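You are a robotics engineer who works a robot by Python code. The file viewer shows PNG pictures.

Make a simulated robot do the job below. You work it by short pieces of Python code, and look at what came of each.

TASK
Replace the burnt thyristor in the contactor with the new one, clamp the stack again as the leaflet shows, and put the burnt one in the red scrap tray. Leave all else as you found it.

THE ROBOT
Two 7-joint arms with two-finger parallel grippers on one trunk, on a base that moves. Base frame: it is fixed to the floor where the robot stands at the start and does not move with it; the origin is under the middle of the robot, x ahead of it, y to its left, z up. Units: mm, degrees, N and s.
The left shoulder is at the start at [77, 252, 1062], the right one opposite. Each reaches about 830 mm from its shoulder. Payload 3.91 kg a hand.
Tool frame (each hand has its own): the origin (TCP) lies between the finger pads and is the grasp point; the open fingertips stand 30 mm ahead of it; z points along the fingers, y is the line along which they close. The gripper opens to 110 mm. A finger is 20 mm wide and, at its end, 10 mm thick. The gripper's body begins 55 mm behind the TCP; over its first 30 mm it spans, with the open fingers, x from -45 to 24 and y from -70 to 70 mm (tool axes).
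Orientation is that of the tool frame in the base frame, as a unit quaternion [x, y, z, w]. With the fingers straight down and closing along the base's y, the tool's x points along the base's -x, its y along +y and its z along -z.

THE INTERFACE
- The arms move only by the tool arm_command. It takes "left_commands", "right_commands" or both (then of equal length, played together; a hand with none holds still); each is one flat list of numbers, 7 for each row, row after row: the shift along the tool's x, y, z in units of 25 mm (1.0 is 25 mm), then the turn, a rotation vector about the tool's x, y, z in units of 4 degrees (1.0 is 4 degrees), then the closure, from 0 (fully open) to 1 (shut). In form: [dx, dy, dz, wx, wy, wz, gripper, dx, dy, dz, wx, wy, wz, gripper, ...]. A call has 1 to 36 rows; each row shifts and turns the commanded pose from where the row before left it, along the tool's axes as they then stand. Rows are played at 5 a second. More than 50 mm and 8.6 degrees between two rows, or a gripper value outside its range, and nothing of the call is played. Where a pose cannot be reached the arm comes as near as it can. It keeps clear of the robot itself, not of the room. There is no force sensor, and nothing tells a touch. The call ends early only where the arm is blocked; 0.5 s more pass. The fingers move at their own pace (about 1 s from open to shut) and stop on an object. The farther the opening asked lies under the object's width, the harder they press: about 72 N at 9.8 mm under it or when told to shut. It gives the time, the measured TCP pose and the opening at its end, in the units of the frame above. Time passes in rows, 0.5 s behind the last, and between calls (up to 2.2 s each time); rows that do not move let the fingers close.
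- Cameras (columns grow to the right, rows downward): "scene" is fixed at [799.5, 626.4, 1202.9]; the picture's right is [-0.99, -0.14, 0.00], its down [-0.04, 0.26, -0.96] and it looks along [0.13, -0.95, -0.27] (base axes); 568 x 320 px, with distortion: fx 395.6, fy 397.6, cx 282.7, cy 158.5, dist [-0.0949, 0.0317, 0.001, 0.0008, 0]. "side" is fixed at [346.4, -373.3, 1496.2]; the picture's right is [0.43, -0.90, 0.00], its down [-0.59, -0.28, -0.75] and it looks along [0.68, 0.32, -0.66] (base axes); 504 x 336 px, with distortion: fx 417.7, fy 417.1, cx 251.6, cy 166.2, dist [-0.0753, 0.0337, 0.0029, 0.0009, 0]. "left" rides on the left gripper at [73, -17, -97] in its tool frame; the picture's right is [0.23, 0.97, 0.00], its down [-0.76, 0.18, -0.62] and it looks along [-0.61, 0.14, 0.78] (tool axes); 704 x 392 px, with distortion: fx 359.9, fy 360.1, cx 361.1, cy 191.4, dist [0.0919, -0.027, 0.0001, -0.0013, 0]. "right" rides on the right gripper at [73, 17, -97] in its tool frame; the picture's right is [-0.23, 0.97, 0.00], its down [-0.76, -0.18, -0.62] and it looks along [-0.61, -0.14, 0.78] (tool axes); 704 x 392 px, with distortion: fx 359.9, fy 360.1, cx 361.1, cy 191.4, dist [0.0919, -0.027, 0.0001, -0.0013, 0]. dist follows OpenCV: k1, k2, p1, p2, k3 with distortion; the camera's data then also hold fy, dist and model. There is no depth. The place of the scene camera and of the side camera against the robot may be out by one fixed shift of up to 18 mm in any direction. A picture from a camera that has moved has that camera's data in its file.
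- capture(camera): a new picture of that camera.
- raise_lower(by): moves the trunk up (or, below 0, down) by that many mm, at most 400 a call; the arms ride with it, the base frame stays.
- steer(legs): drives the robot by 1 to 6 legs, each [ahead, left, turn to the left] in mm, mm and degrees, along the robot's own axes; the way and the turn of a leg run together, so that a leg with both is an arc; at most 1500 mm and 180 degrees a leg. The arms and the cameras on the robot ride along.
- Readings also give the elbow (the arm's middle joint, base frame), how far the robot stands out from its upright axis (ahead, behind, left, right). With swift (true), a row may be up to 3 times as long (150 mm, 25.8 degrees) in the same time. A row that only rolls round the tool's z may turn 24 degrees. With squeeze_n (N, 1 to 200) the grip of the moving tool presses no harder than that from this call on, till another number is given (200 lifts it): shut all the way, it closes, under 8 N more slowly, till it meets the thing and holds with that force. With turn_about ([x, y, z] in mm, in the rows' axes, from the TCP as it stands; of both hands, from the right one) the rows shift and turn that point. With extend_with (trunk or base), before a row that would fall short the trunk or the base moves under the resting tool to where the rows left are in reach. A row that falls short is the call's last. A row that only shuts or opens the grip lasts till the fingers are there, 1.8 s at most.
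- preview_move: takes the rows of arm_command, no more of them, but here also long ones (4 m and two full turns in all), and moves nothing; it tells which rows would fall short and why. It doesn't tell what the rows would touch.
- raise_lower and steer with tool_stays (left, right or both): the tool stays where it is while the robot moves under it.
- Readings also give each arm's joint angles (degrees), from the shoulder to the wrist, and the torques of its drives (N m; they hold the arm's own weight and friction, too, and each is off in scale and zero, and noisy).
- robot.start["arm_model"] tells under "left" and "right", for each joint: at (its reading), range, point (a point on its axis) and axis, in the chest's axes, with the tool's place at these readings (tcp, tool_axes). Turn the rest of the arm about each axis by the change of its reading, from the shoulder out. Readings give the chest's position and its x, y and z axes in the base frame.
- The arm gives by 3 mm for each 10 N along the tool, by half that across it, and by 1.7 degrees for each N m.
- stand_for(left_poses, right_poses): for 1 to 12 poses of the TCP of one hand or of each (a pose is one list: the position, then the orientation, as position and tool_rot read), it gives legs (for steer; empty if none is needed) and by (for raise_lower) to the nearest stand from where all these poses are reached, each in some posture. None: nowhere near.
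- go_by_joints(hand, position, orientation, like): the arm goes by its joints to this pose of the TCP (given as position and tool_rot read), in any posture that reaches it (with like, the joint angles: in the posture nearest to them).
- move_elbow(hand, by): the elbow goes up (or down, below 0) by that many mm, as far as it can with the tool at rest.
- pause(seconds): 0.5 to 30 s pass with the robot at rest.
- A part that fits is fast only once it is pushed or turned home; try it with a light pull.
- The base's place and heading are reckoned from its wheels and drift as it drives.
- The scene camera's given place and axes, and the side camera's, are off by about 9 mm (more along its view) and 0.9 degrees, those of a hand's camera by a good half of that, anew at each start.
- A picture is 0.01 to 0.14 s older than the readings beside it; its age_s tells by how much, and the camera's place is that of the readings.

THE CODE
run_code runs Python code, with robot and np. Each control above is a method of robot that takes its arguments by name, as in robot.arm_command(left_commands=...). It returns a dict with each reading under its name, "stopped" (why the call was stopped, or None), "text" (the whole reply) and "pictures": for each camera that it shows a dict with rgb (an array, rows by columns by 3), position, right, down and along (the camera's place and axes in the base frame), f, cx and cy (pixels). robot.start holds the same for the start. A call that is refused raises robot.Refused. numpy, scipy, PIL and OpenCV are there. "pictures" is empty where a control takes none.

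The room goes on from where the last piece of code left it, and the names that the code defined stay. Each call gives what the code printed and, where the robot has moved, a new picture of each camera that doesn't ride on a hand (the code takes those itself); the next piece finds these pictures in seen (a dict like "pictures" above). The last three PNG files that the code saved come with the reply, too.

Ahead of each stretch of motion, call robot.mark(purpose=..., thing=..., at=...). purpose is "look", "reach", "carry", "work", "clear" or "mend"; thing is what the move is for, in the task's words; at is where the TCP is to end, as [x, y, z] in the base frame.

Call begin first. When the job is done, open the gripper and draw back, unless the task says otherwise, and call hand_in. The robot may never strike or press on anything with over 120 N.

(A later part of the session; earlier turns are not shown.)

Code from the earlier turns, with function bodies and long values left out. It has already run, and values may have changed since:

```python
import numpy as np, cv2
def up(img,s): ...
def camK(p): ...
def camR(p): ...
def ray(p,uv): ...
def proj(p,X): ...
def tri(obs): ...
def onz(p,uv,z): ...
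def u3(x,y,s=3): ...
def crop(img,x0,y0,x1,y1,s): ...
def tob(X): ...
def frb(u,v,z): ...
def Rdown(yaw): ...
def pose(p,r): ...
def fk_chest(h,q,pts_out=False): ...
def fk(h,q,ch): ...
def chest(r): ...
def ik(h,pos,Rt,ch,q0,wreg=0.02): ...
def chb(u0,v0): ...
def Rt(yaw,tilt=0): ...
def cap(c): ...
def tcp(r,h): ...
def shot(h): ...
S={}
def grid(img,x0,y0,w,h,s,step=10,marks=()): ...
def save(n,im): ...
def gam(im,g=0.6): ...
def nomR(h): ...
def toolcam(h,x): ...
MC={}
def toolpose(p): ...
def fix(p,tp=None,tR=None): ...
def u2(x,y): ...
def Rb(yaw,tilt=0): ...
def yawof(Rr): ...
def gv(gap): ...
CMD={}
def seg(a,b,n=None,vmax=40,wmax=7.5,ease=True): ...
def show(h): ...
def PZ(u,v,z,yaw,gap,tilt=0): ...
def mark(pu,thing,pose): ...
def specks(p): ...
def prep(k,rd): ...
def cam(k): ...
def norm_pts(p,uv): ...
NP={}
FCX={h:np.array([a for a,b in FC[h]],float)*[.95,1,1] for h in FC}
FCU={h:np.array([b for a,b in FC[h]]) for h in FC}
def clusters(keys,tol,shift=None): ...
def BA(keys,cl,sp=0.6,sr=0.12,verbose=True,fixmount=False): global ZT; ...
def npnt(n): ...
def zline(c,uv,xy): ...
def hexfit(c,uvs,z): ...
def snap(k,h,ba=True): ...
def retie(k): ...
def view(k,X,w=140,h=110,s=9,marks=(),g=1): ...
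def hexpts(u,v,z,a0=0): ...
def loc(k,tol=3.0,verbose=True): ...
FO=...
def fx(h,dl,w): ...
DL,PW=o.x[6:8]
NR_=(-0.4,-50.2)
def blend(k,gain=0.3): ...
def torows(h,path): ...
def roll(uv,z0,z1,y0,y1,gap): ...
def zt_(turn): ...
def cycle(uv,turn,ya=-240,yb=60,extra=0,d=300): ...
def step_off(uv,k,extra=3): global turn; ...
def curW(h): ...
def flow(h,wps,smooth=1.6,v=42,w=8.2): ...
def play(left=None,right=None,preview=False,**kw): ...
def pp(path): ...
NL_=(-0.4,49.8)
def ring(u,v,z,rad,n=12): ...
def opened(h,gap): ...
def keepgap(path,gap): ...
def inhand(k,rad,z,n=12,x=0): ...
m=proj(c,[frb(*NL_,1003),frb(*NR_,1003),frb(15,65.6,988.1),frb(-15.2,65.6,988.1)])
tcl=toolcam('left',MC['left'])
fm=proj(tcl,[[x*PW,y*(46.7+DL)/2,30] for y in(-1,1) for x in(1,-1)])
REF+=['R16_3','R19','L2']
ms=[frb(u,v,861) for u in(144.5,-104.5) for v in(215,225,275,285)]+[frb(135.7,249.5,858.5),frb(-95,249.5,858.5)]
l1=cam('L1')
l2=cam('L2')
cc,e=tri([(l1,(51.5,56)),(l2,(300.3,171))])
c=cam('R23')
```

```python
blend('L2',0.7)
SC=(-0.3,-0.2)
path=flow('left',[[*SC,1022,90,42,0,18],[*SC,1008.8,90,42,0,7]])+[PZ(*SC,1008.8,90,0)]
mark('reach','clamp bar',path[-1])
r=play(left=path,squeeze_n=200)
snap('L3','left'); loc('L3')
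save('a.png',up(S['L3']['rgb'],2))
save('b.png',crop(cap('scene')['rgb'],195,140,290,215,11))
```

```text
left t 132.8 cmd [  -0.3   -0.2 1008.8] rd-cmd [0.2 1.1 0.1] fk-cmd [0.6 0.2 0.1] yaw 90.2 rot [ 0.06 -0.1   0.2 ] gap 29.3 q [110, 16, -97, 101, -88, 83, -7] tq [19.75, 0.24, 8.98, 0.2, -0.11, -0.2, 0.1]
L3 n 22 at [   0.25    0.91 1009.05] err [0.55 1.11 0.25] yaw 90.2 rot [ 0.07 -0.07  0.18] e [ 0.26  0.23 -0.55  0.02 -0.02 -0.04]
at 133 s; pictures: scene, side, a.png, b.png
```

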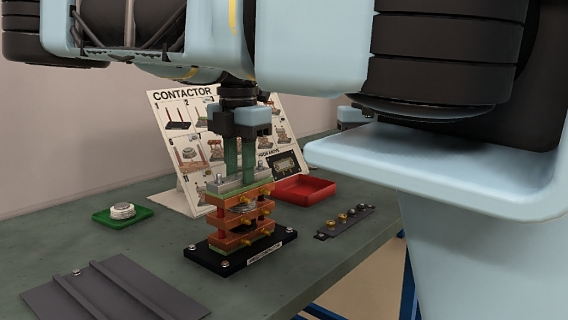

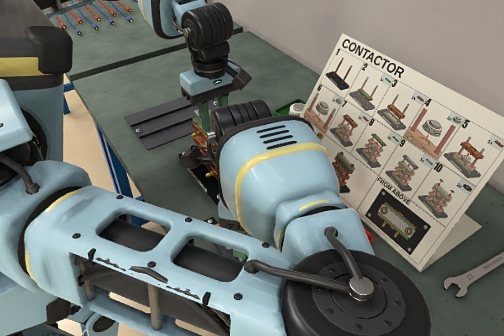

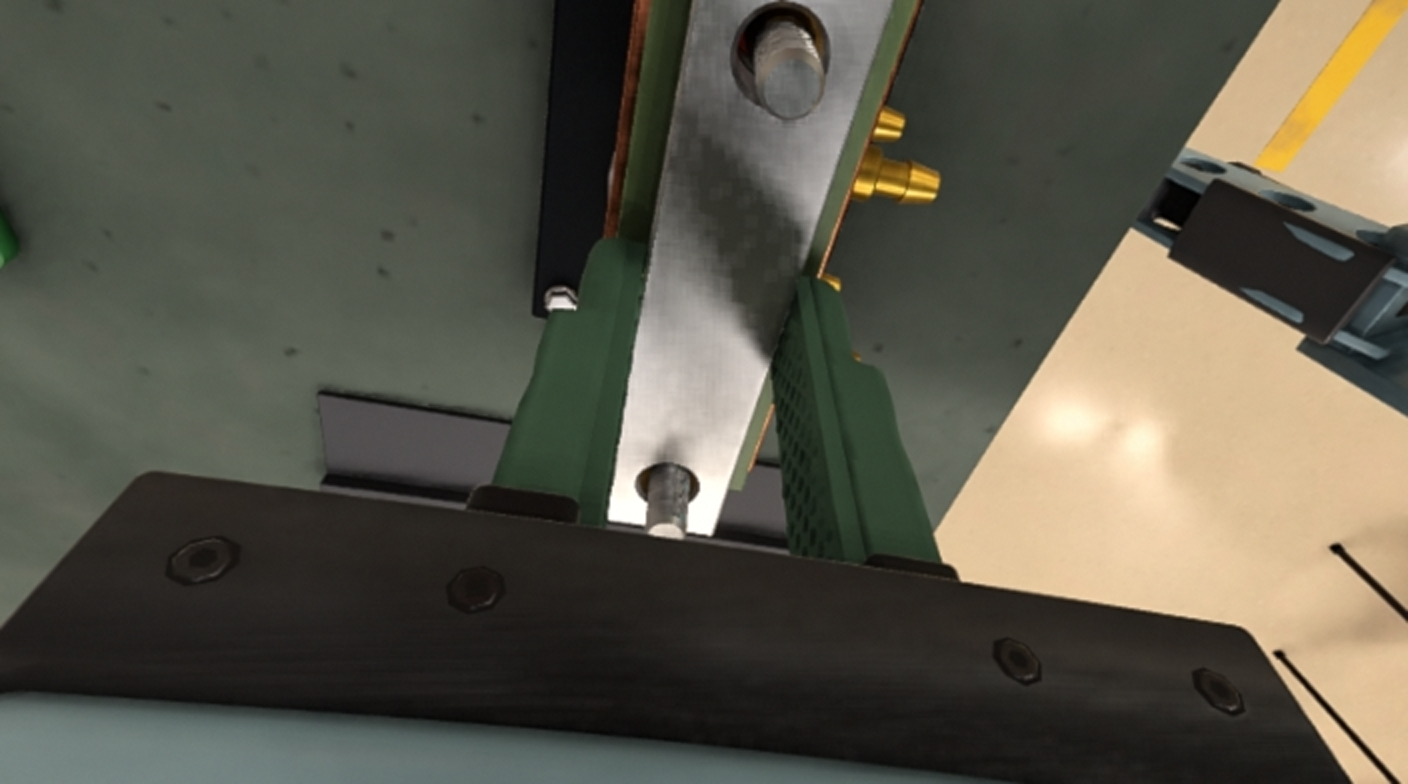

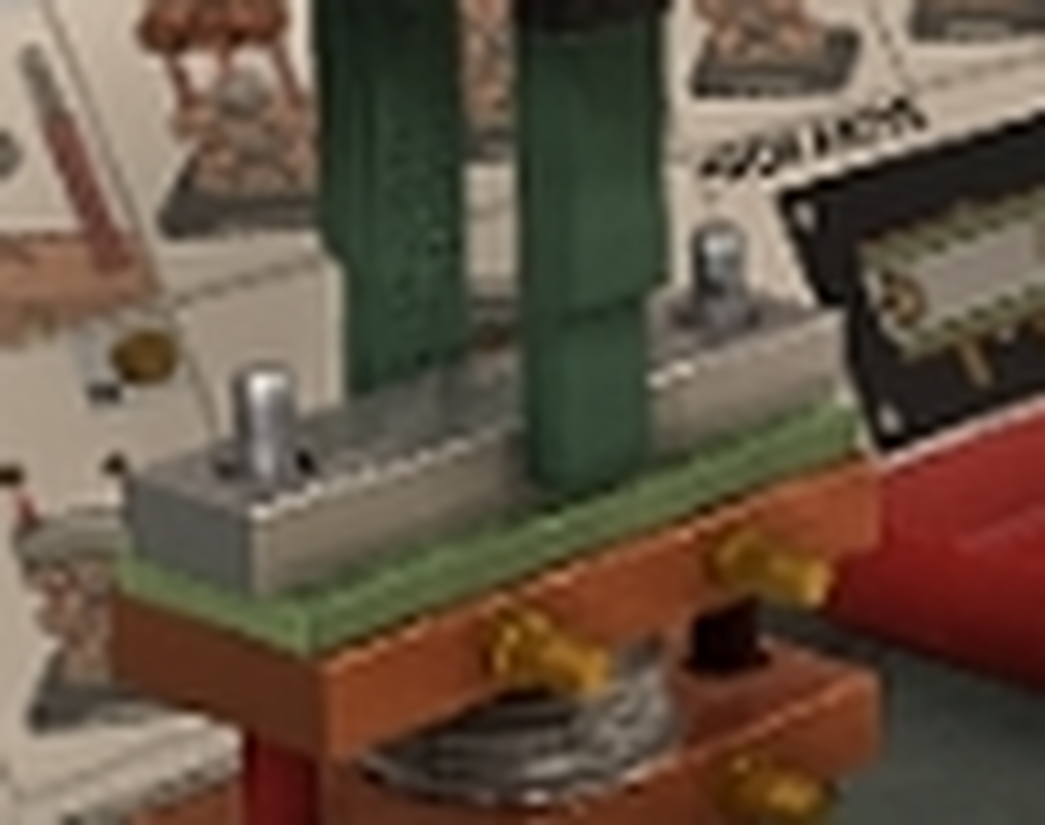

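```python
GR={}
def grasp_rec(name,k,zbot):
    b=tob(S[k]['p1']); GR[name]=dict(k=k,at=b,zb=b[2]-zbot); print(name,GR[name])
grasp_rec('bar','L3',975)
blend('L3',0.6)
b=tob(CMD['left'][0])
SL={'bar':126,'ins':71,'c3':7,'c2':-70}; PV=250.
zs=861+GR['bar']['zb']
path=flow('left',[[b[0],b[1],1048,90,0,0,11],[10,20,1060,90,0],[75,150,1055,90,0],[SL['bar'],PV,960,90,0],[SL['bar'],PV,zs+12,90,0,0,25],[SL['bar'],PV,zs,90,0,0,5]])
play(left=path,preview=True)
mark('carry','clamp bar',path[-1])
r=play(left=path)
snap('L4','left'); loc('L4')
save('a.png',up(S['L4']['rgb'],2))
```

```text
bar {'k': 'L3', 'at': array([   0.24541754,    0.91413082, 1009.04901817]), 'zb': np.float64(34.049018168516795)}
18 rows: every row is in reach
left t 136.6 cmd [126. 250. 895.] rd-cmd [0.9 0.4 1.2] fk-cmd [0.2 1.6 0.7] yaw 90.2 rot [ 0.06 -0.1   0.2 ] gap 29.2 q [98, 37, -100, 77, -93, 74, -50] tq [20.96, 0.43, 8.85, 0.23, -0.08, -0.48, 0.06]
L4 n 5 at [126.75 250.49 896.32] err [0.75 0.49 1.27] yaw 90.2 rot [ 0.06 -0.05  0.24] e [ 0.13 -0.14  0.09  0.01 -0.02  0.03]
at 137 s; pictures: scene, side, a.png
```

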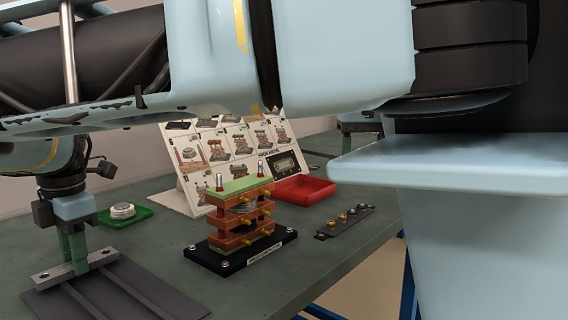

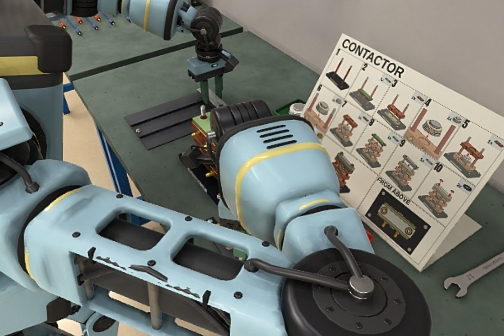

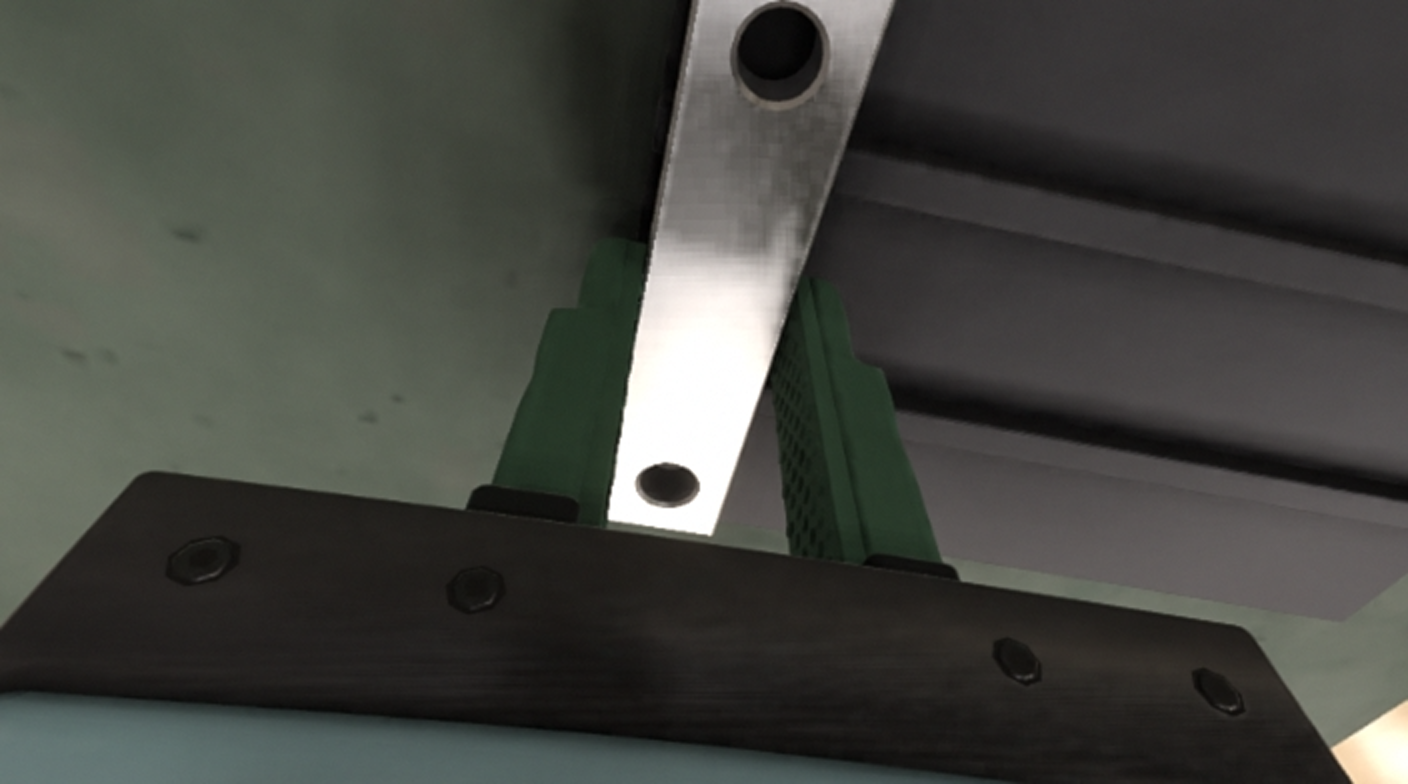

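```python
blend('L4',1.0)
b=tob(CMD['left'][0])
path=[PZ(b[0],b[1],zs-0.3,90,0),PZ(b[0],b[1],zs-0.3,90,0),PZ(b[0],b[1],zs-0.3,90,40)]
mark('clear','clamp bar',path[-1])
r=play(left=path)
snap('L5','left'); loc('L5'); blend('L5',0.3)
save('a.png',up(S['L5']['rgb'],2))
path=keepgap(flow('left',[[b[0],b[1],zs+25,90,40,0,18],[100,210,1030,90,48],[15,30,1065,90,53],[*SC,1045,90,53,0,20]]),40)
mark('reach','insulator',path[-1])
r=play(left=path)
snap('L6','left'); loc('L6')
c=cam('L6')
def rect(u,v,z,hu,hv): return [frb(u+a*hu,v+b*hv,z) for a in(-1,1) for b in np.linspace(-1,1,7)]
def over(k,pts,s=2,g=.8):
    c=cam(k); im=up(gam(c['rgb'],g),s).copy()
    for a in proj(c,pts): cv2.drawMarker(im,(int(a[0]*s+s/2-.5),int(a[1]*s+s/2-.5)),(255,0,255),0,7,1)
    return im
save('b.png',over('L6',rect(*SC,975,21,62)+[frb(*NL_,1003),frb(*NR_,1003)],3)[:900,600:1600])
```

```text
left t 137.5 cmd [126.7 250.5 894.7] rd-cmd [ 0.3 -0.1 -0.7] fk-cmd [-1.4  0.3 -2. ] yaw 89.8 rot [-0.11  0.2  -0.16] gap 40.2 q [98, 37, -100, 77, -93, 74, -51] tq [21.06, 0.31, 8.64, -0.04, 0.15, -0.12, -0.03]
L5 n 5 at [126.1  249.96 893.69] err [-0.65 -0.53 -1.05] yaw 89.8 rot [-0.1   0.19 -0.25] e [ 0.03 -0.43  0.06 -0.   -0.02 -0.03]
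left t 140.6 cmd [  -0.3   -0.2 1045. ] rd-cmd [-3.2  0.5  0.2] fk-cmd [-3.   3.7 -0.5] yaw 89.8 rot [-0.04 -0.16 -0.16] gap 52.2 q [113, 16, -94, 102, -85, 86, -7] tq [18.83, -0.01, 8.89, -0.66, -0.09, -0.31, 0.12]
L6 n 19 at [  -2.35    1.75 1044.78] err [-2.05  1.95 -0.22] yaw 89.8 rot [-0.16 -0.19 -0.21] e [ 0.03 -0.4  -0.44 -0.06 -0.04 -0.05]
at 141 s; pictures: scene, side, a.png, b.png
```

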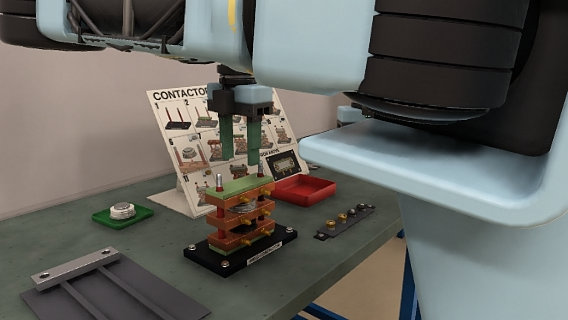

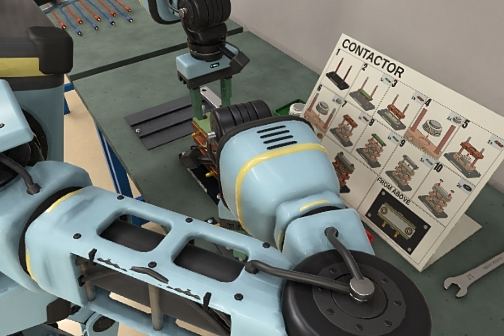

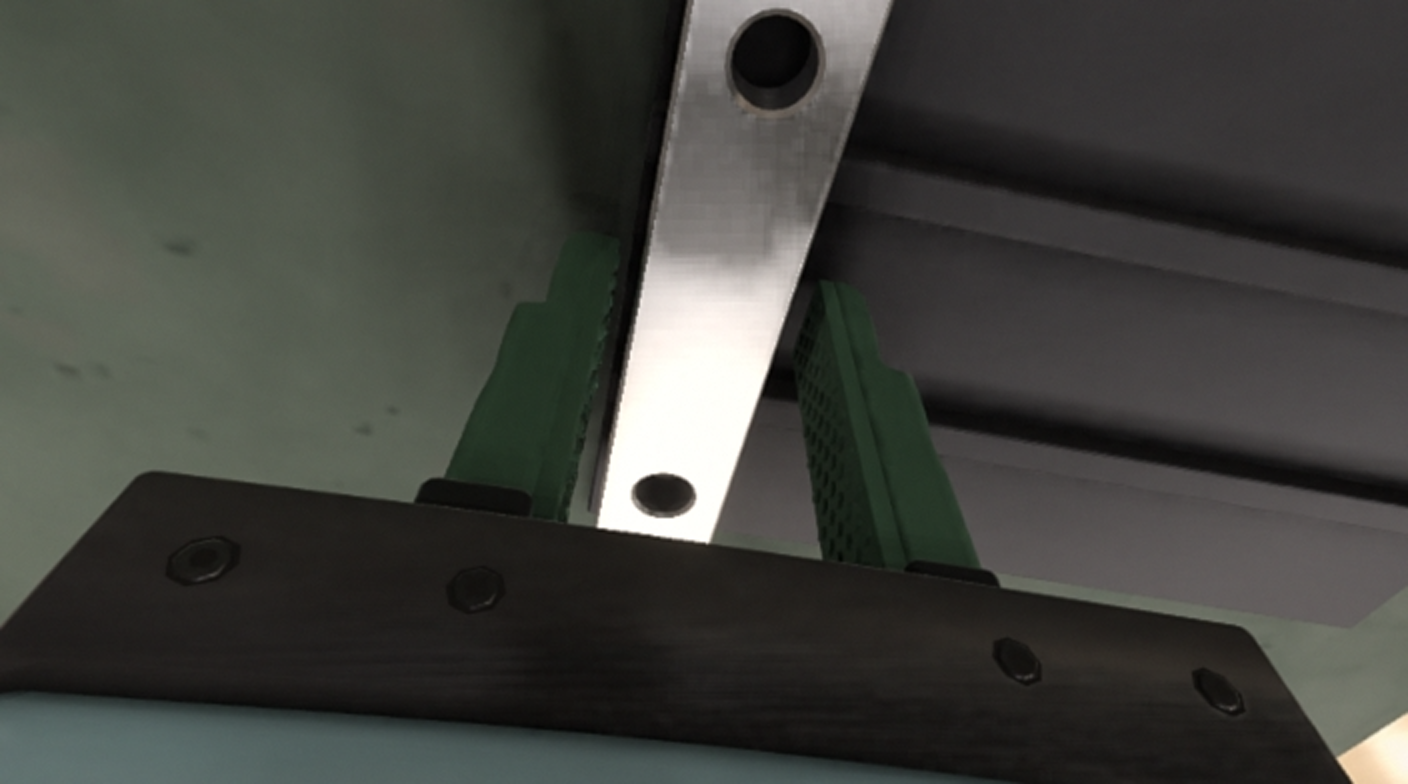

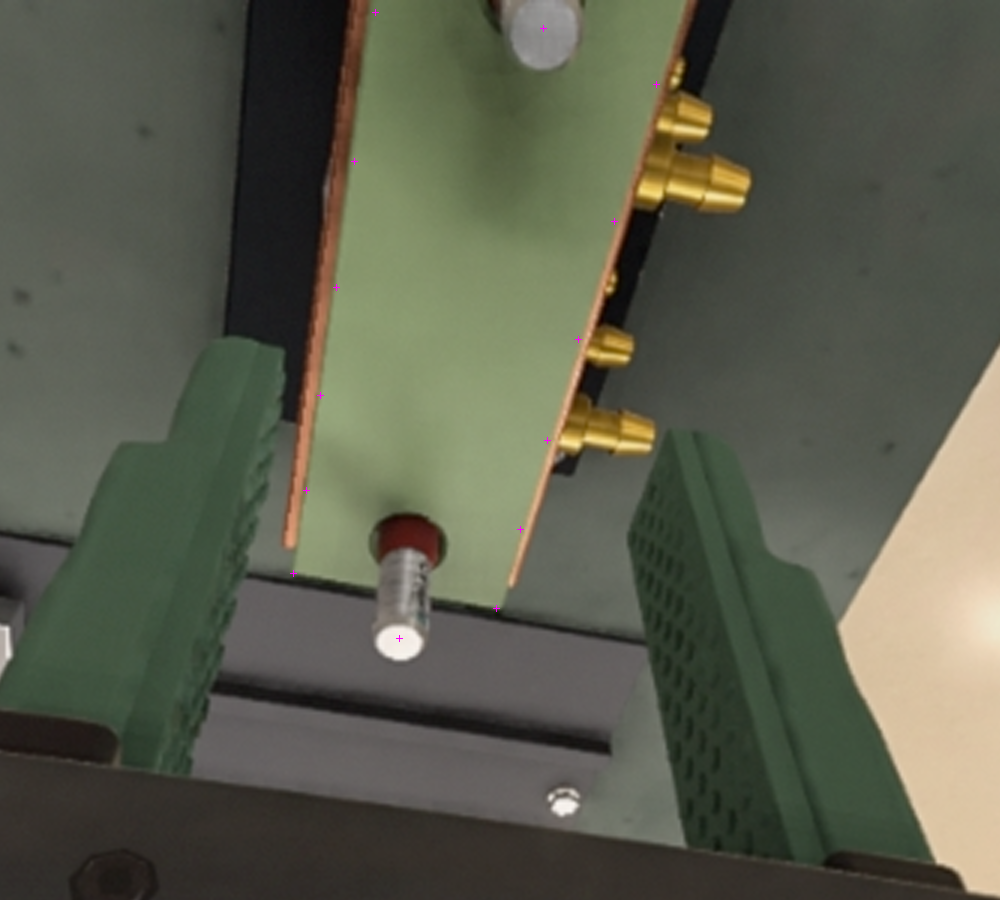

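```python
RIB=862.
blend('L6',0.8)
path=flow('left',[[*SC,1012,90,54,0,18],[*SC,999.6,90,54,0,6]])+[PZ(*SC,999.6,90,0)]
mark('reach','insulator',path[-1])
r=play(left=path)
snap('L7','left'); loc('L7')
save('a.png',up(S['L7']['rgb'],2))
save('b.png',crop(cap('scene')['rgb'],195,140,290,215,11))
```

```text
left t 142.9 cmd [ -0.3  -0.2 999.6] rd-cmd [-0.3 -0.1 -1.6] fk-cmd [ 0.4 -0.6 -1.4] yaw 89.7 rot [ 0.39  0.48 -0.26] gap 42.9 q [109, 15, -98, 100, -88, 82, -8] tq [19.46, 0.0, 8.73, -0.23, 0.06, -0.18, 0.08]
L7 n 21 at [ -0.11  -0.2  999.  ] err [ 0.19  0.   -0.6 ] yaw 89.7 rot [ 0.33  0.36 -0.27] e [ 0.36  0.11  0.03 -0.01 -0.07 -0.03]
at 143 s; pictures: scene, side, a.png, b.png
```

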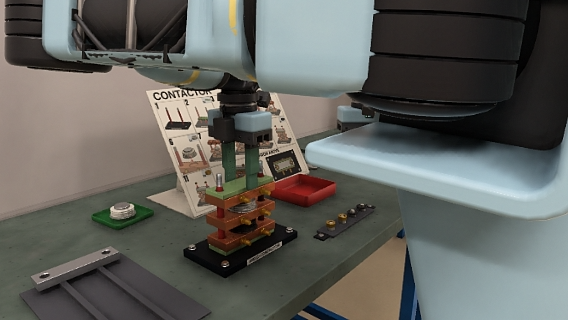

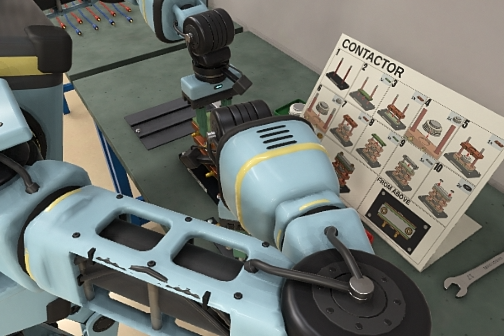

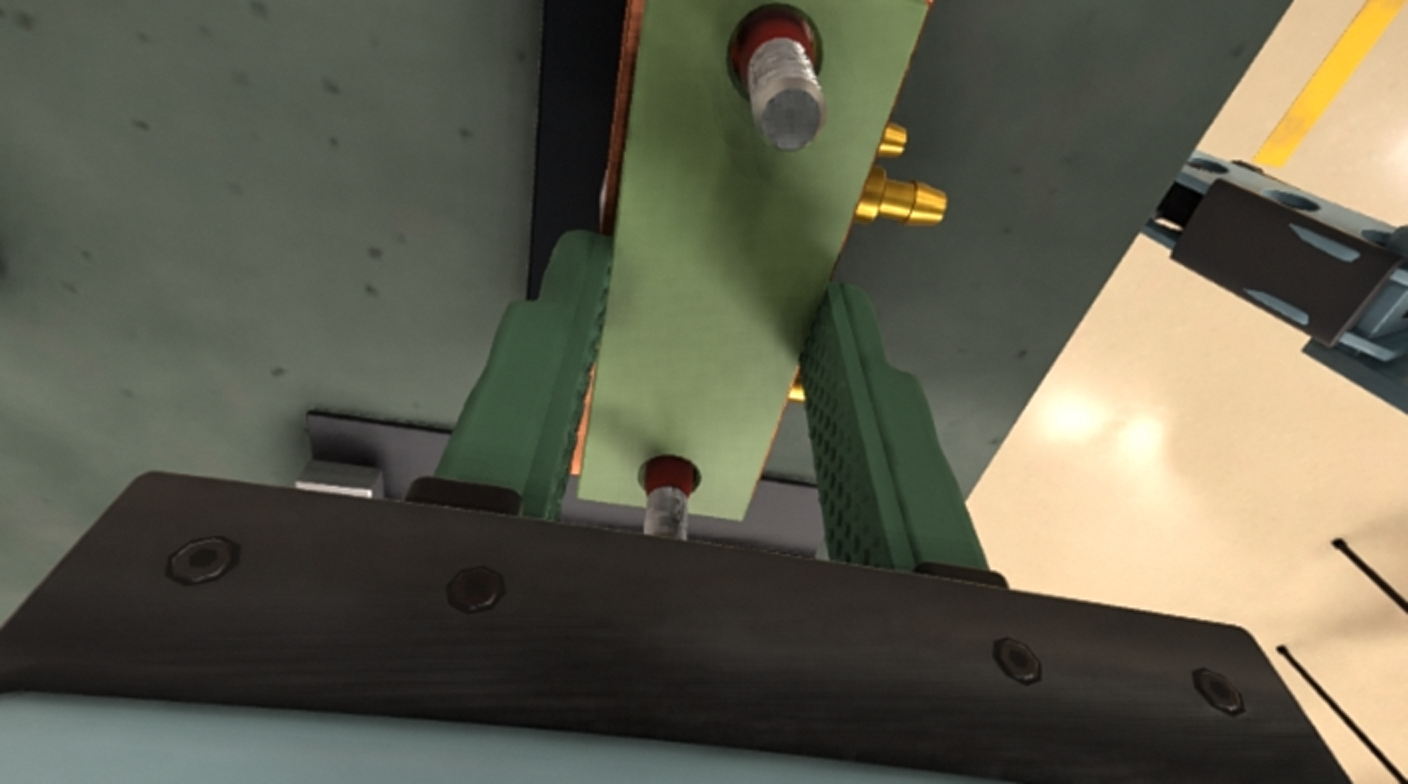

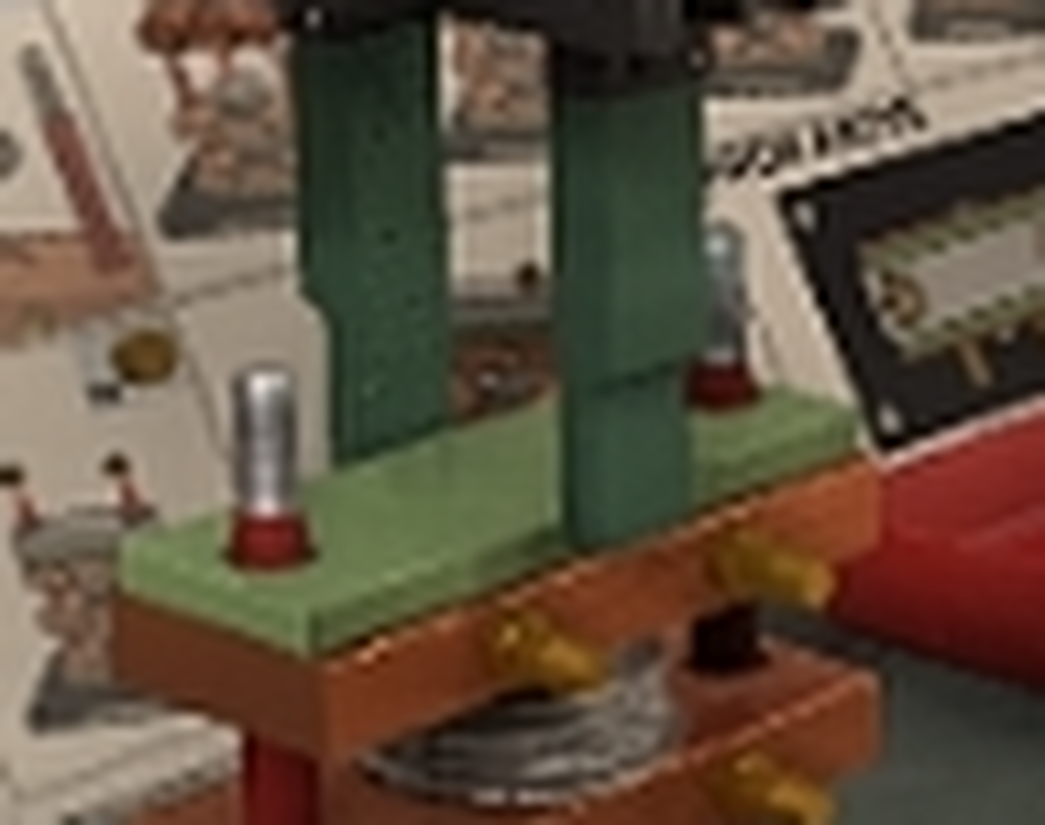

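```python
grasp_rec('ins','L7',967)
SL.update(ins=70,c3=5,c2=-71)
def to_plate(name,thing,ztop):
    b=tob(CMD['left'][0]); zs=RIB+GR[name]['zb']; zc=1003+GR[name]['zb']
    path=flow('left',[[b[0],b[1],zc+6,90,0,0,11],[b[0]+SL[name]*.08,20,zc+20,90,0],[SL[name]*.6,150,zc+16,90,0],[SL[name],PV,960,90,0],[SL[name],PV,zs+12,90,0,0,25],[SL[name],PV,zs,90,0,0,5]])
    mark('carry',thing,path[-1]); return play(left=path)
blend('L7',0.6)
r=to_plate('ins','insulator',0)
snap('L8','left'); loc('L8')
save('a.png',up(S['L8']['rgb'],2))
```

```text
ins {'k': 'L7', 'at': array([ -0.10632368,  -0.19879631, 998.99671896]), 'zb': np.float64(31.996718962775617)}
left t 146.8 cmd [ 70. 250. 894.] rd-cmd [-1.6 -1.5  0.1] fk-cmd [-0.4 -1.2 -0.1] yaw 90.4 rot [ 0.01 -0.26  0.35] gap 42.9 q [99, 44, -103, 94, -97, 73, -41] tq [19.91, 0.99, 8.57, 0.56, 0.1, -0.1, 0.13]
L8 n 6 at [ 69.11 248.96 894.4 ] err [-0.89 -1.04  0.41] yaw 90.2 rot [-0.02 -0.21  0.25] e [ 0.11  0.29 -0.11  0.    0.01 -0.02]
at 147 s; pictures: scene, side, a.png
```

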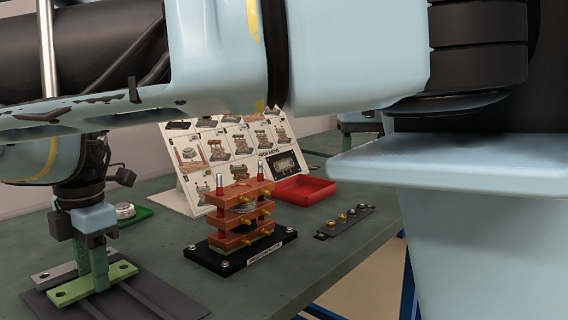

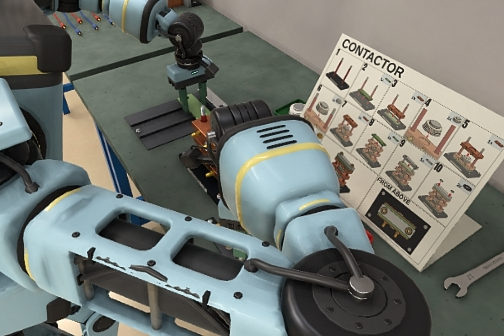

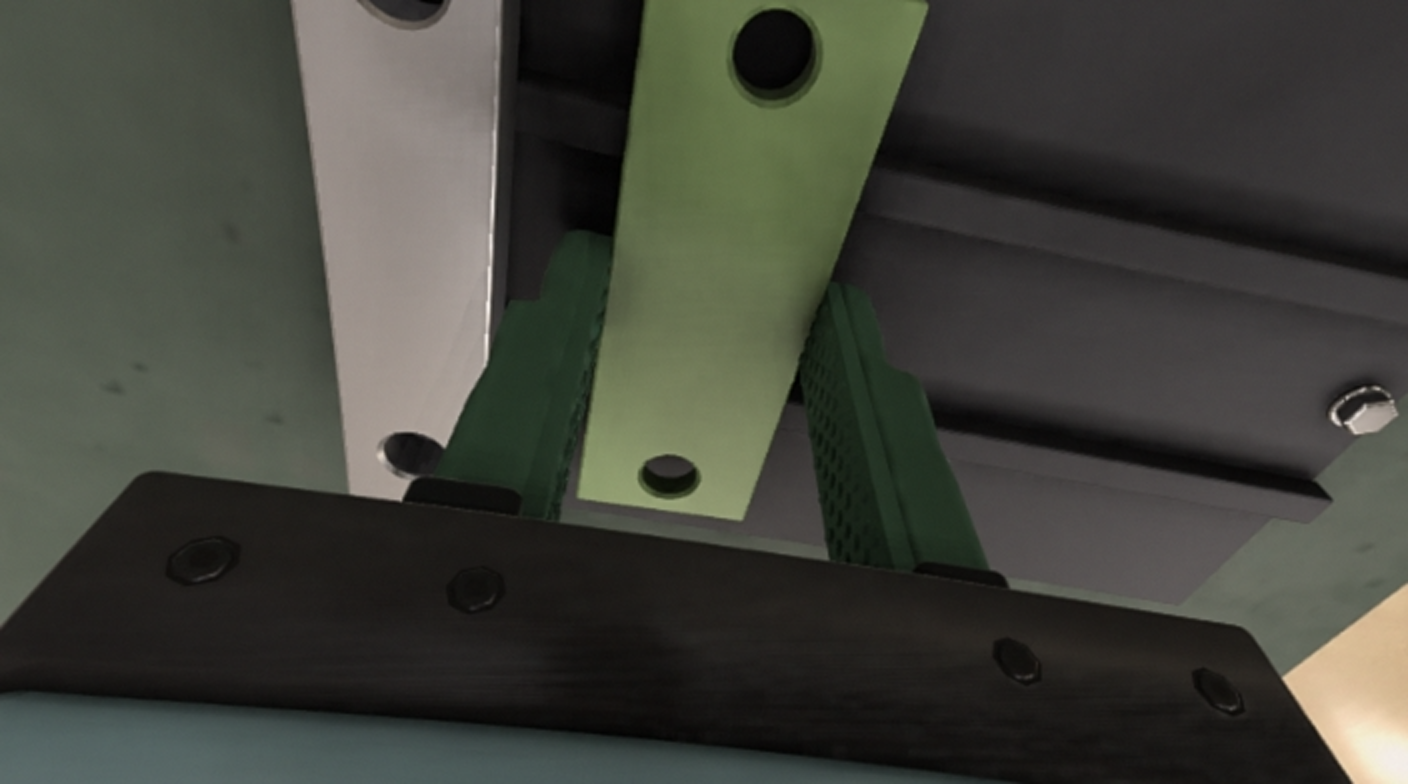

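```python
def leave_plate(thing,gap,k,nxt,gap2,zh):
    mark('clear',thing,CMD['left'])
    r=play(left=opened('left',gap),quiet=True)
    snap(k,'left'); loc(k)
    b=tob(CMD['left'][0])
    path=keepgap(flow('left',[[b[0],b[1],b[2]+25,90,gap,0,18],[b[0]*.8,210,1030,90,gap2],[b[0]*.1,30,1062,90,gap2],[*SC,zh,90,gap2,0,20]]),gap)
    mark('reach',nxt,path[-1]); return play(left=path)
r=leave_plate('insulator',52,'L9','top cooler',58,1030)
snap('L10','left'); loc('L10')
save('a.png',over('L10',rect(*SC,967,24,62)+[frb(*NL_,1003),frb(*NR_,1003)],3)[:900,600:1600])
```

```text
L9 n 6 at [ 69.1  249.08 894.48] err [-0.9  -0.92  0.48] yaw 90.2 rot [-0.01 -0.23  0.24] e [ 0.11  0.29 -0.03  0.01 -0.   -0.03]
left t 150.5 cmd [  -0.3   -0.2 1030. ] rd-cmd [-0.8 -2.  -0.1] fk-cmd [-0.2  0.4  0.2] yaw 90.2 rot [-0.1  -0.06  0.2 ] gap 57.3 q [112, 16, -95, 101, -86, 85, -6] tq [18.75, -0.02, 8.66, 0.05, -0.04, -0.27, 0.06]
L10 n 22 at [  -1.31   -1.44 1029.69] err [-1.01 -1.24 -0.31] yaw 90.2 rot [-0.18 -0.02  0.23] e [-0.01 -0.23 -0.15 -0.02 -0.04 -0.02]
at 150 s; pictures: scene, side, a.png
```

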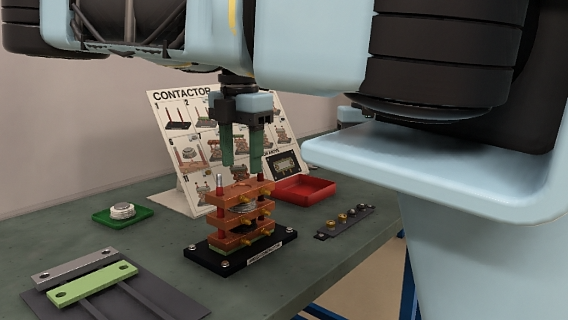

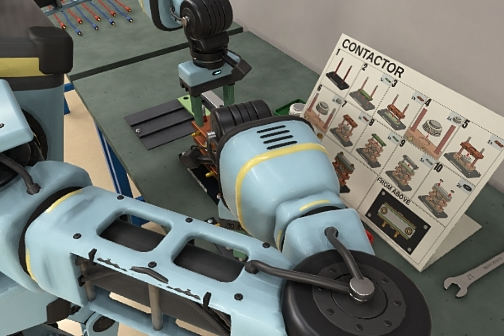

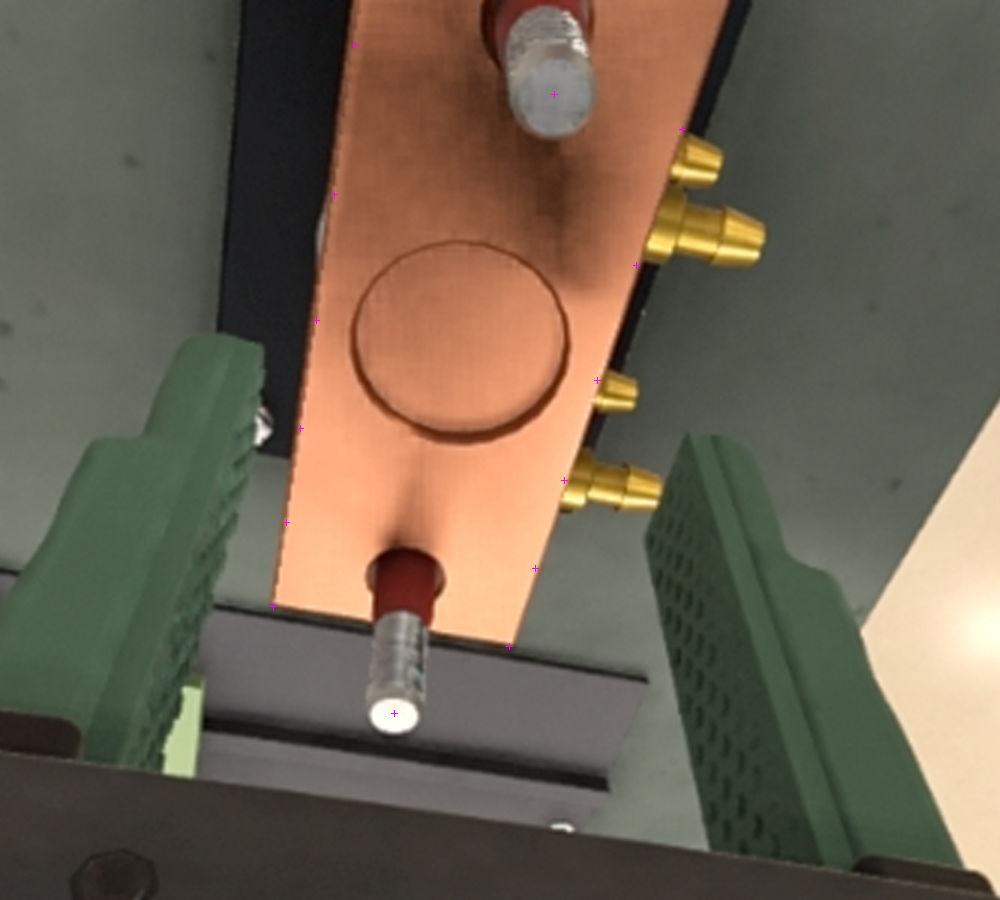

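```python
blend('L10',0.7)
path=flow('left',[[*SC,998,90,58,0,18],[*SC,985,90,58,0,7]])+[PZ(*SC,985,90,0)]
mark('reach','top cooler',path[-1])
r=play(left=path)
snap('L11','left'); loc('L11')
save('a.png',up(S['L11']['rgb'],2))
```

```text
left t 152.9 cmd [ -0.3  -0.2 985. ] rd-cmd [-0.6 -1.1 -1.1] fk-cmd [0.3 0.3 0.7] yaw 90.0 rot [ 0.16 -0.04 -0.  ] gap 49.4 q [108, 15, -99, 100, -90, 81, -7] tq [19.15, 0.19, 9.3, 0.26, 0.09, -0.23, 0.11]
L11 n 20 at [  0.06  -0.41 984.36] err [ 0.36 -0.21 -0.64] yaw 90.0 rot [ 0.02 -0.05 -0.03] e [ 0.18 -0.14 -0.46 -0.05 -0.01 -0.02]
at 153 s; pictures: scene, side, a.png
```

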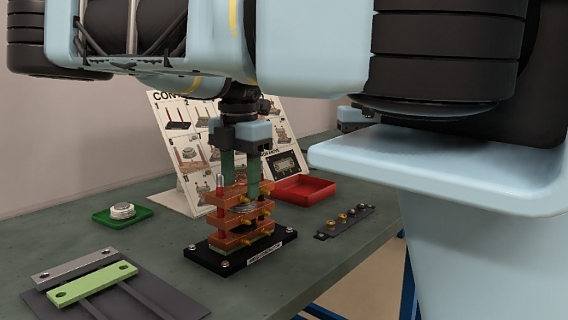

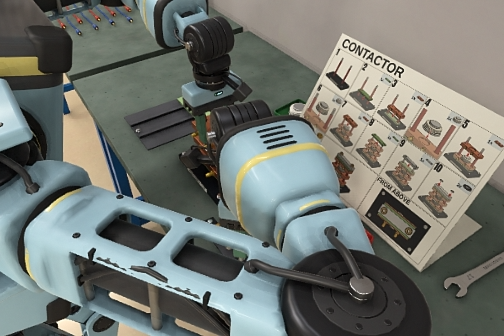

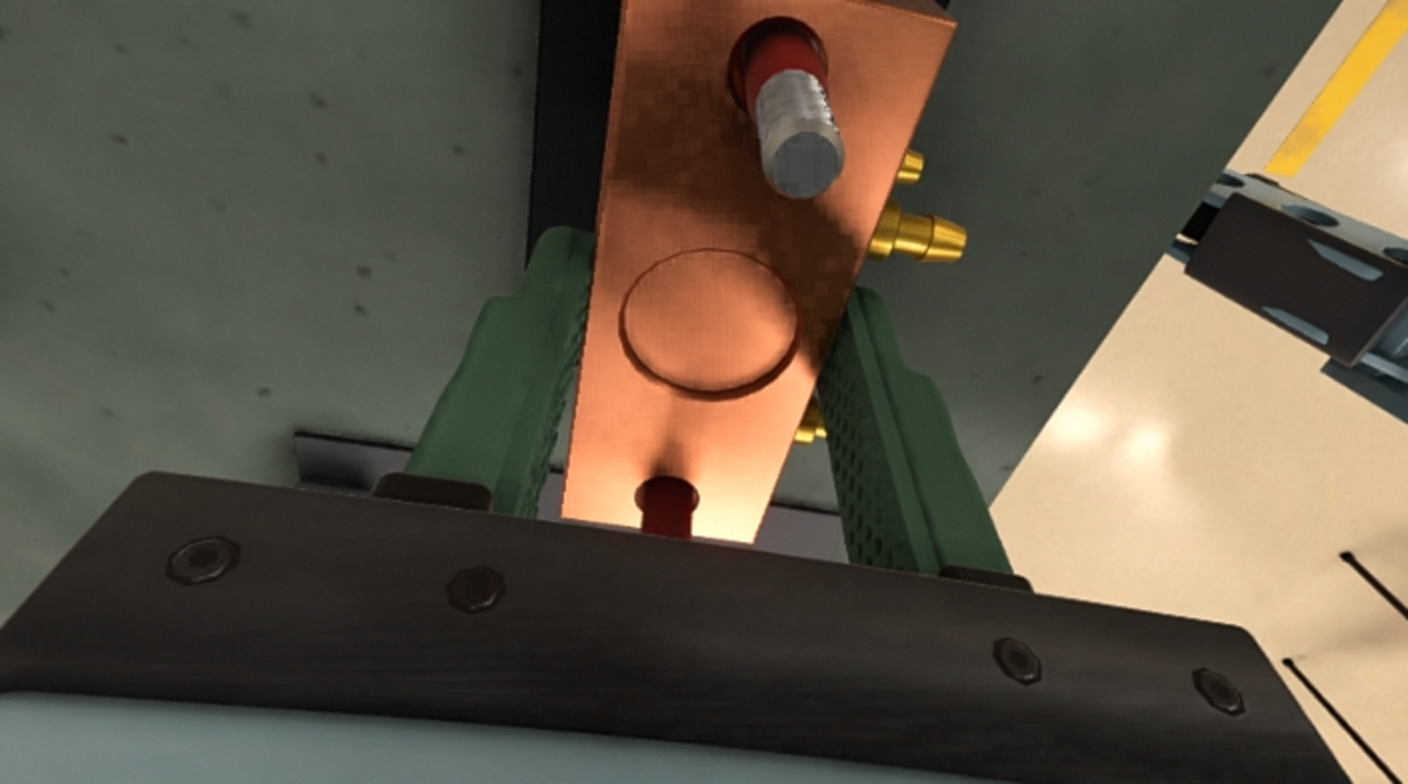

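```python
grasp_rec('c3','L11',951)
SL.update(c3=3,c2=-73)
blend('L11',0.6)
r=to_plate('c3','top cooler',0)
snap('L12','left'); loc('L12')
save('a.png',up(S['L12']['rgb'],2))
save('b.png',crop(cap('scene')['rgb'],185,160,300,270,9))
```

```text
c3 {'k': 'L11', 'at': array([  0.05799224,  -0.406924  , 984.35724922]), 'zb': np.float64(33.35724921885878)}
left t 157.0 cmd [  3.  250.  895.4] rd-cmd [-0.3 -0.9  0.5] fk-cmd [ 0.5 -0.3  1.6] yaw 90.1 rot [0.  0.  0.1] gap 49.4 q [100, 52, -104, 110, -101, 73, -32] tq [19.0, 1.09, 10.61, 1.82, 0.08, -0.26, 0.03]
L12 n 4 at [  3.74 249.43 896.2 ] err [ 0.74 -0.57  0.84] yaw 90.0 rot [-0.01  0.    0.03] e [ 0.23 -0.11 -0.3  -0.02 -0.03 -0.  ]
at 157 s; pictures: scene, side, a.png, b.png
```

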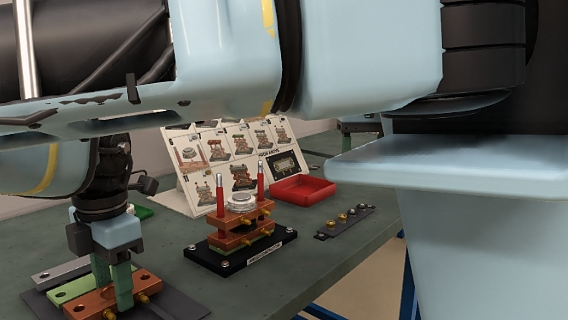

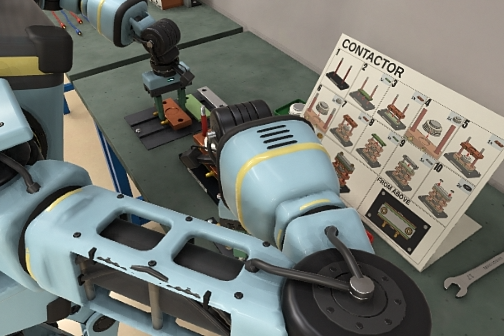

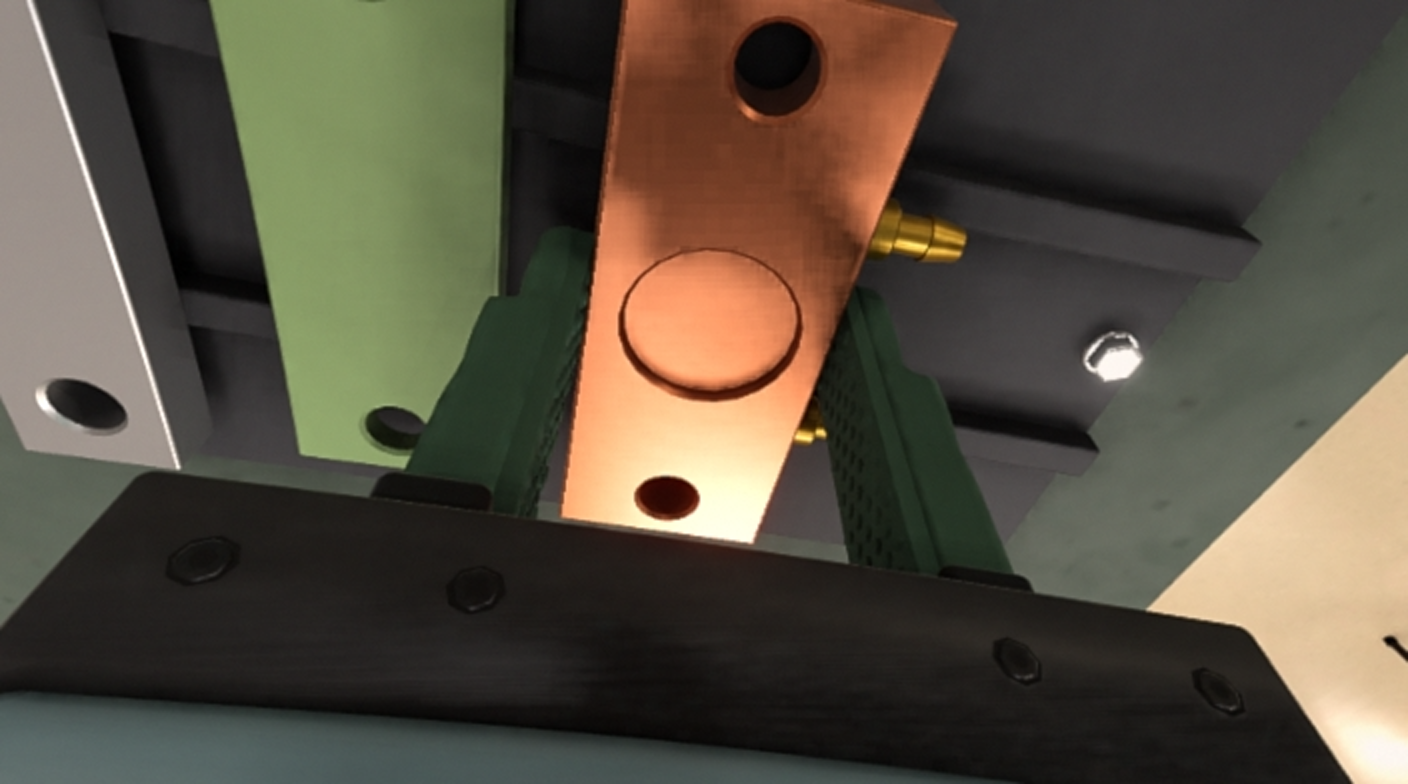

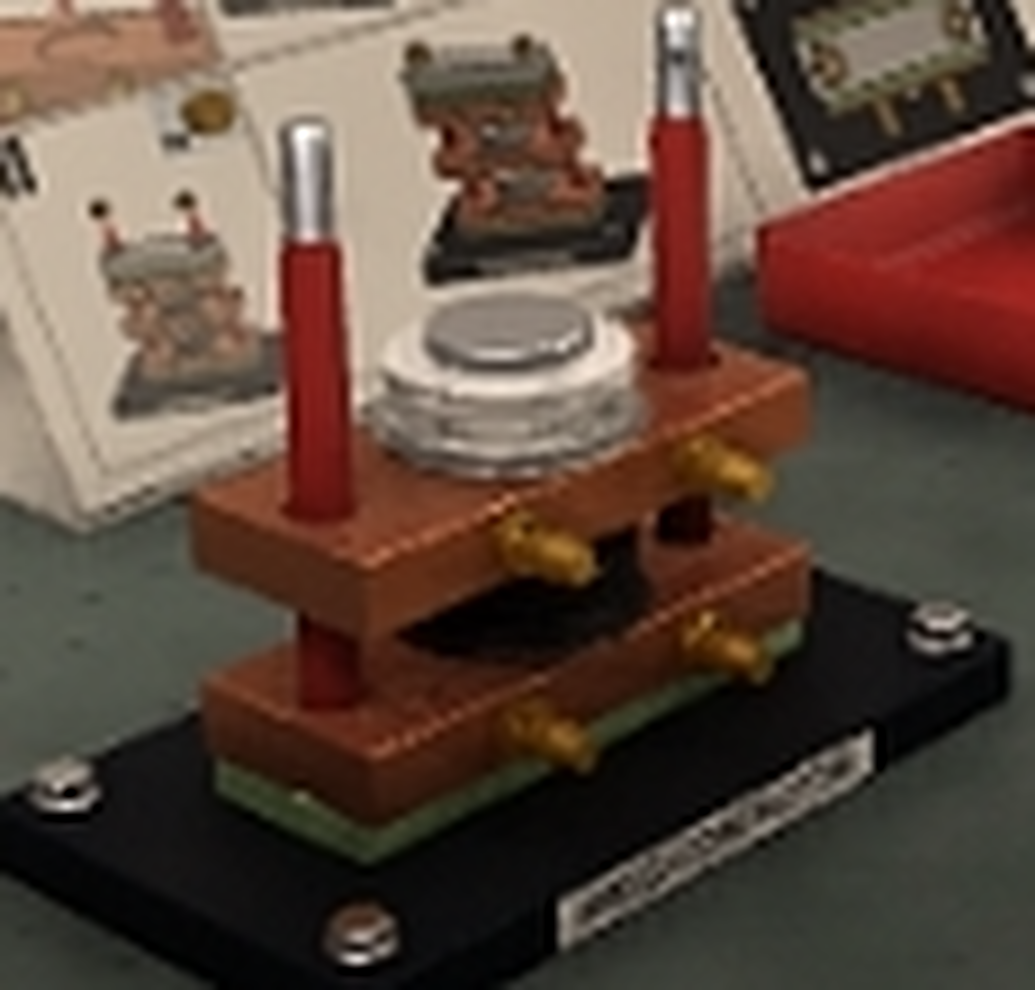

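```python
def boxes(g,h):
    cy=-17 if h=='left' else 17
    B=[]
    for s in(-1,1):
        B.append(([-10,min(s*g/2,s*(g/2+11)),10],[10,max(s*g/2,s*(g/2+11)),31]))
        B.append(([-11,min(s*g/2,s*(g/2+20)),-55],[11,max(s*g/2,s*(g/2+20)),10]))
    B+=[([-45,-70,-85],[24,70,-55]),([-55,-70,-190],[50,70,-85]),([50,cy-28,-130],[105,cy+28,-80])]
    return [(np.array(a,float),np.array(b,float)) for a,b in B]
rodpts=np.array([[0,v,z,6.5 if z<982 else 5] for v in(-50,50) for z in np.arange(890,1004,2.)])
def clear(yaw,tilt,grip,g,h='left',zc=23,xo=0):
    Rm=Rt(yaw,tilt); best=(1e9,None)
    for dz in range(0,125,5):
        T=np.array(grip,float)+[0,0,dz]-Rm@np.array([xo,0,zc]); Pt=(rodpts[:,:3]-T)@Rm
        for i,(a,b) in enumerate(boxes(g,h)):
            d=np.linalg.norm(np.maximum(0,np.maximum(a-Pt,Pt-b)),axis=1)-rodpts[:,3]
            if d.min()<best[0]: best=(d.min(),i)
    return best
print('      ',list(range(90,275,15)))
for t in(-5,0,5,15,25,30,35,40,50,60):
    print(t,[(int(c[0]),c[1]) for c in(clear(y,t,[0,0,906],60) for y in range(90,275,15))])
print()
for t in(-25,-30,-40,-50):
    print(t,[(int(c[0]),c[1]) for c in(clear(y,t,[0,0,906],60) for y in range(-90,95,15))])
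```

```text
[90, 105, 120, 135, 150, 165, 180, 195, 210, 225, 240, 255, 270]
-5 [(3, 5), (3, 5), (0, 4), (-5, 4), (-5, 4), (-6, 3), (-6, 1), (-6, 1), (-5, 4), (-5, 4), (0, 4), (3, 5), (3, 5)]
0 [(0, 4), (-1, 4), (-5, 4), (-5, 4), (-5, 4), (-5, 4), (-6, 1), (-5, 4), (-5, 4), (-5, 4), (-5, 4), (-1, 4), (0, 4)]
5 [(-6, 4), (-6, 4), (-5, 4), (-5, 4), (-5, 4), (-6, 1), (-6, 1), (-6, 3), (-5, 4), (-5, 4), (-5, 4), (-6, 4), (-6, 4)]
15 [(-6, 4), (-6, 4), (-6, 4), (-6, 4), (-6, 1), (-6, 1), (-6, 1), (-6, 3), (-6, 3), (-6, 4), (-6, 4), (-6, 4), (-6, 4)]
25 [(-6, 4), (-6, 4), (-6, 4), (-6, 1), (-6, 1), (-6, 1), (-6, 1), (-6, 3), (-6, 3), (-6, 3), (-6, 4), (-6, 4), (-6, 4)]
30 [(-6, 4), (-6, 4), (-6, 4), (-6, 1), (-6, 1), (-6, 1), (-6, 1), (-6, 3), (-6, 3), (-6, 3), (-6, 4), (-6, 4), (-6, 4)]
35 [(-6, 4), (-6, 4), (-6, 4), (-6, 1), (-6, 1), (-6, 1), (-6, 1), (-6, 3), (-6, 3), (-6, 3), (-6, 4), (-6, 4), (-6, 4)]
40 [(-6, 4), (-6, 4), (-6, 4), (-6, 1), (-6, 1), (-6, 1), (-6, 1), (-6, 3), (-6, 3), (-6, 3), (-6, 4), (-6, 4), (-6, 4)]
50 [(-6, 4), (-6, 4), (-5, 4), (-6, 1), (-6, 1), (-6, 1), (-3, 1), (-6, 3), (-6, 3), (-6, 3), (-5, 4), (-6, 4), (-6, 4)]
60 [(0, 4), (0, 4), (-1, 1), (-6, 1), (-6, 1), (-6, 1), (0, 1), (-6, 3), (-6, 3), (-6, 3), (-1, 3), (0, 4), (0, 4)]

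-25 [(-6, 4), (-6, 4), (-6, 4), (-6, 3), (-6, 3), (-6, 3), (-6, 1), (-6, 1), (-6, 1), (-6, 1), (-6, 4), (-6, 4), (-6, 4)]
-30 [(-6, 4), (-6, 4), (-6, 4), (-6, 3), (-6, 3), (-6, 3), (-6, 1), (-6, 1), (-6, 1), (-6, 1), (-6, 4), (-6, 4), (-6, 4)]
-40 [(-6, 4), (-6, 4), (-6, 4), (-6, 3), (-6, 3), (-6, 3), (-6, 1), (-6, 1), (-6, 1), (-6, 1), (-6, 4), (-6, 4), (-6, 4)]
-50 [(-6, 4), (-6, 4), (-6, 4), (-6, 3), (-6, 3), (-6, 3), (-3, 1), (-6, 1), (-6, 1), (-6, 1), (-6, 4), (-6, 4), (-6, 4)]
at 157 s; pictures: none, as the robot has not moved
```

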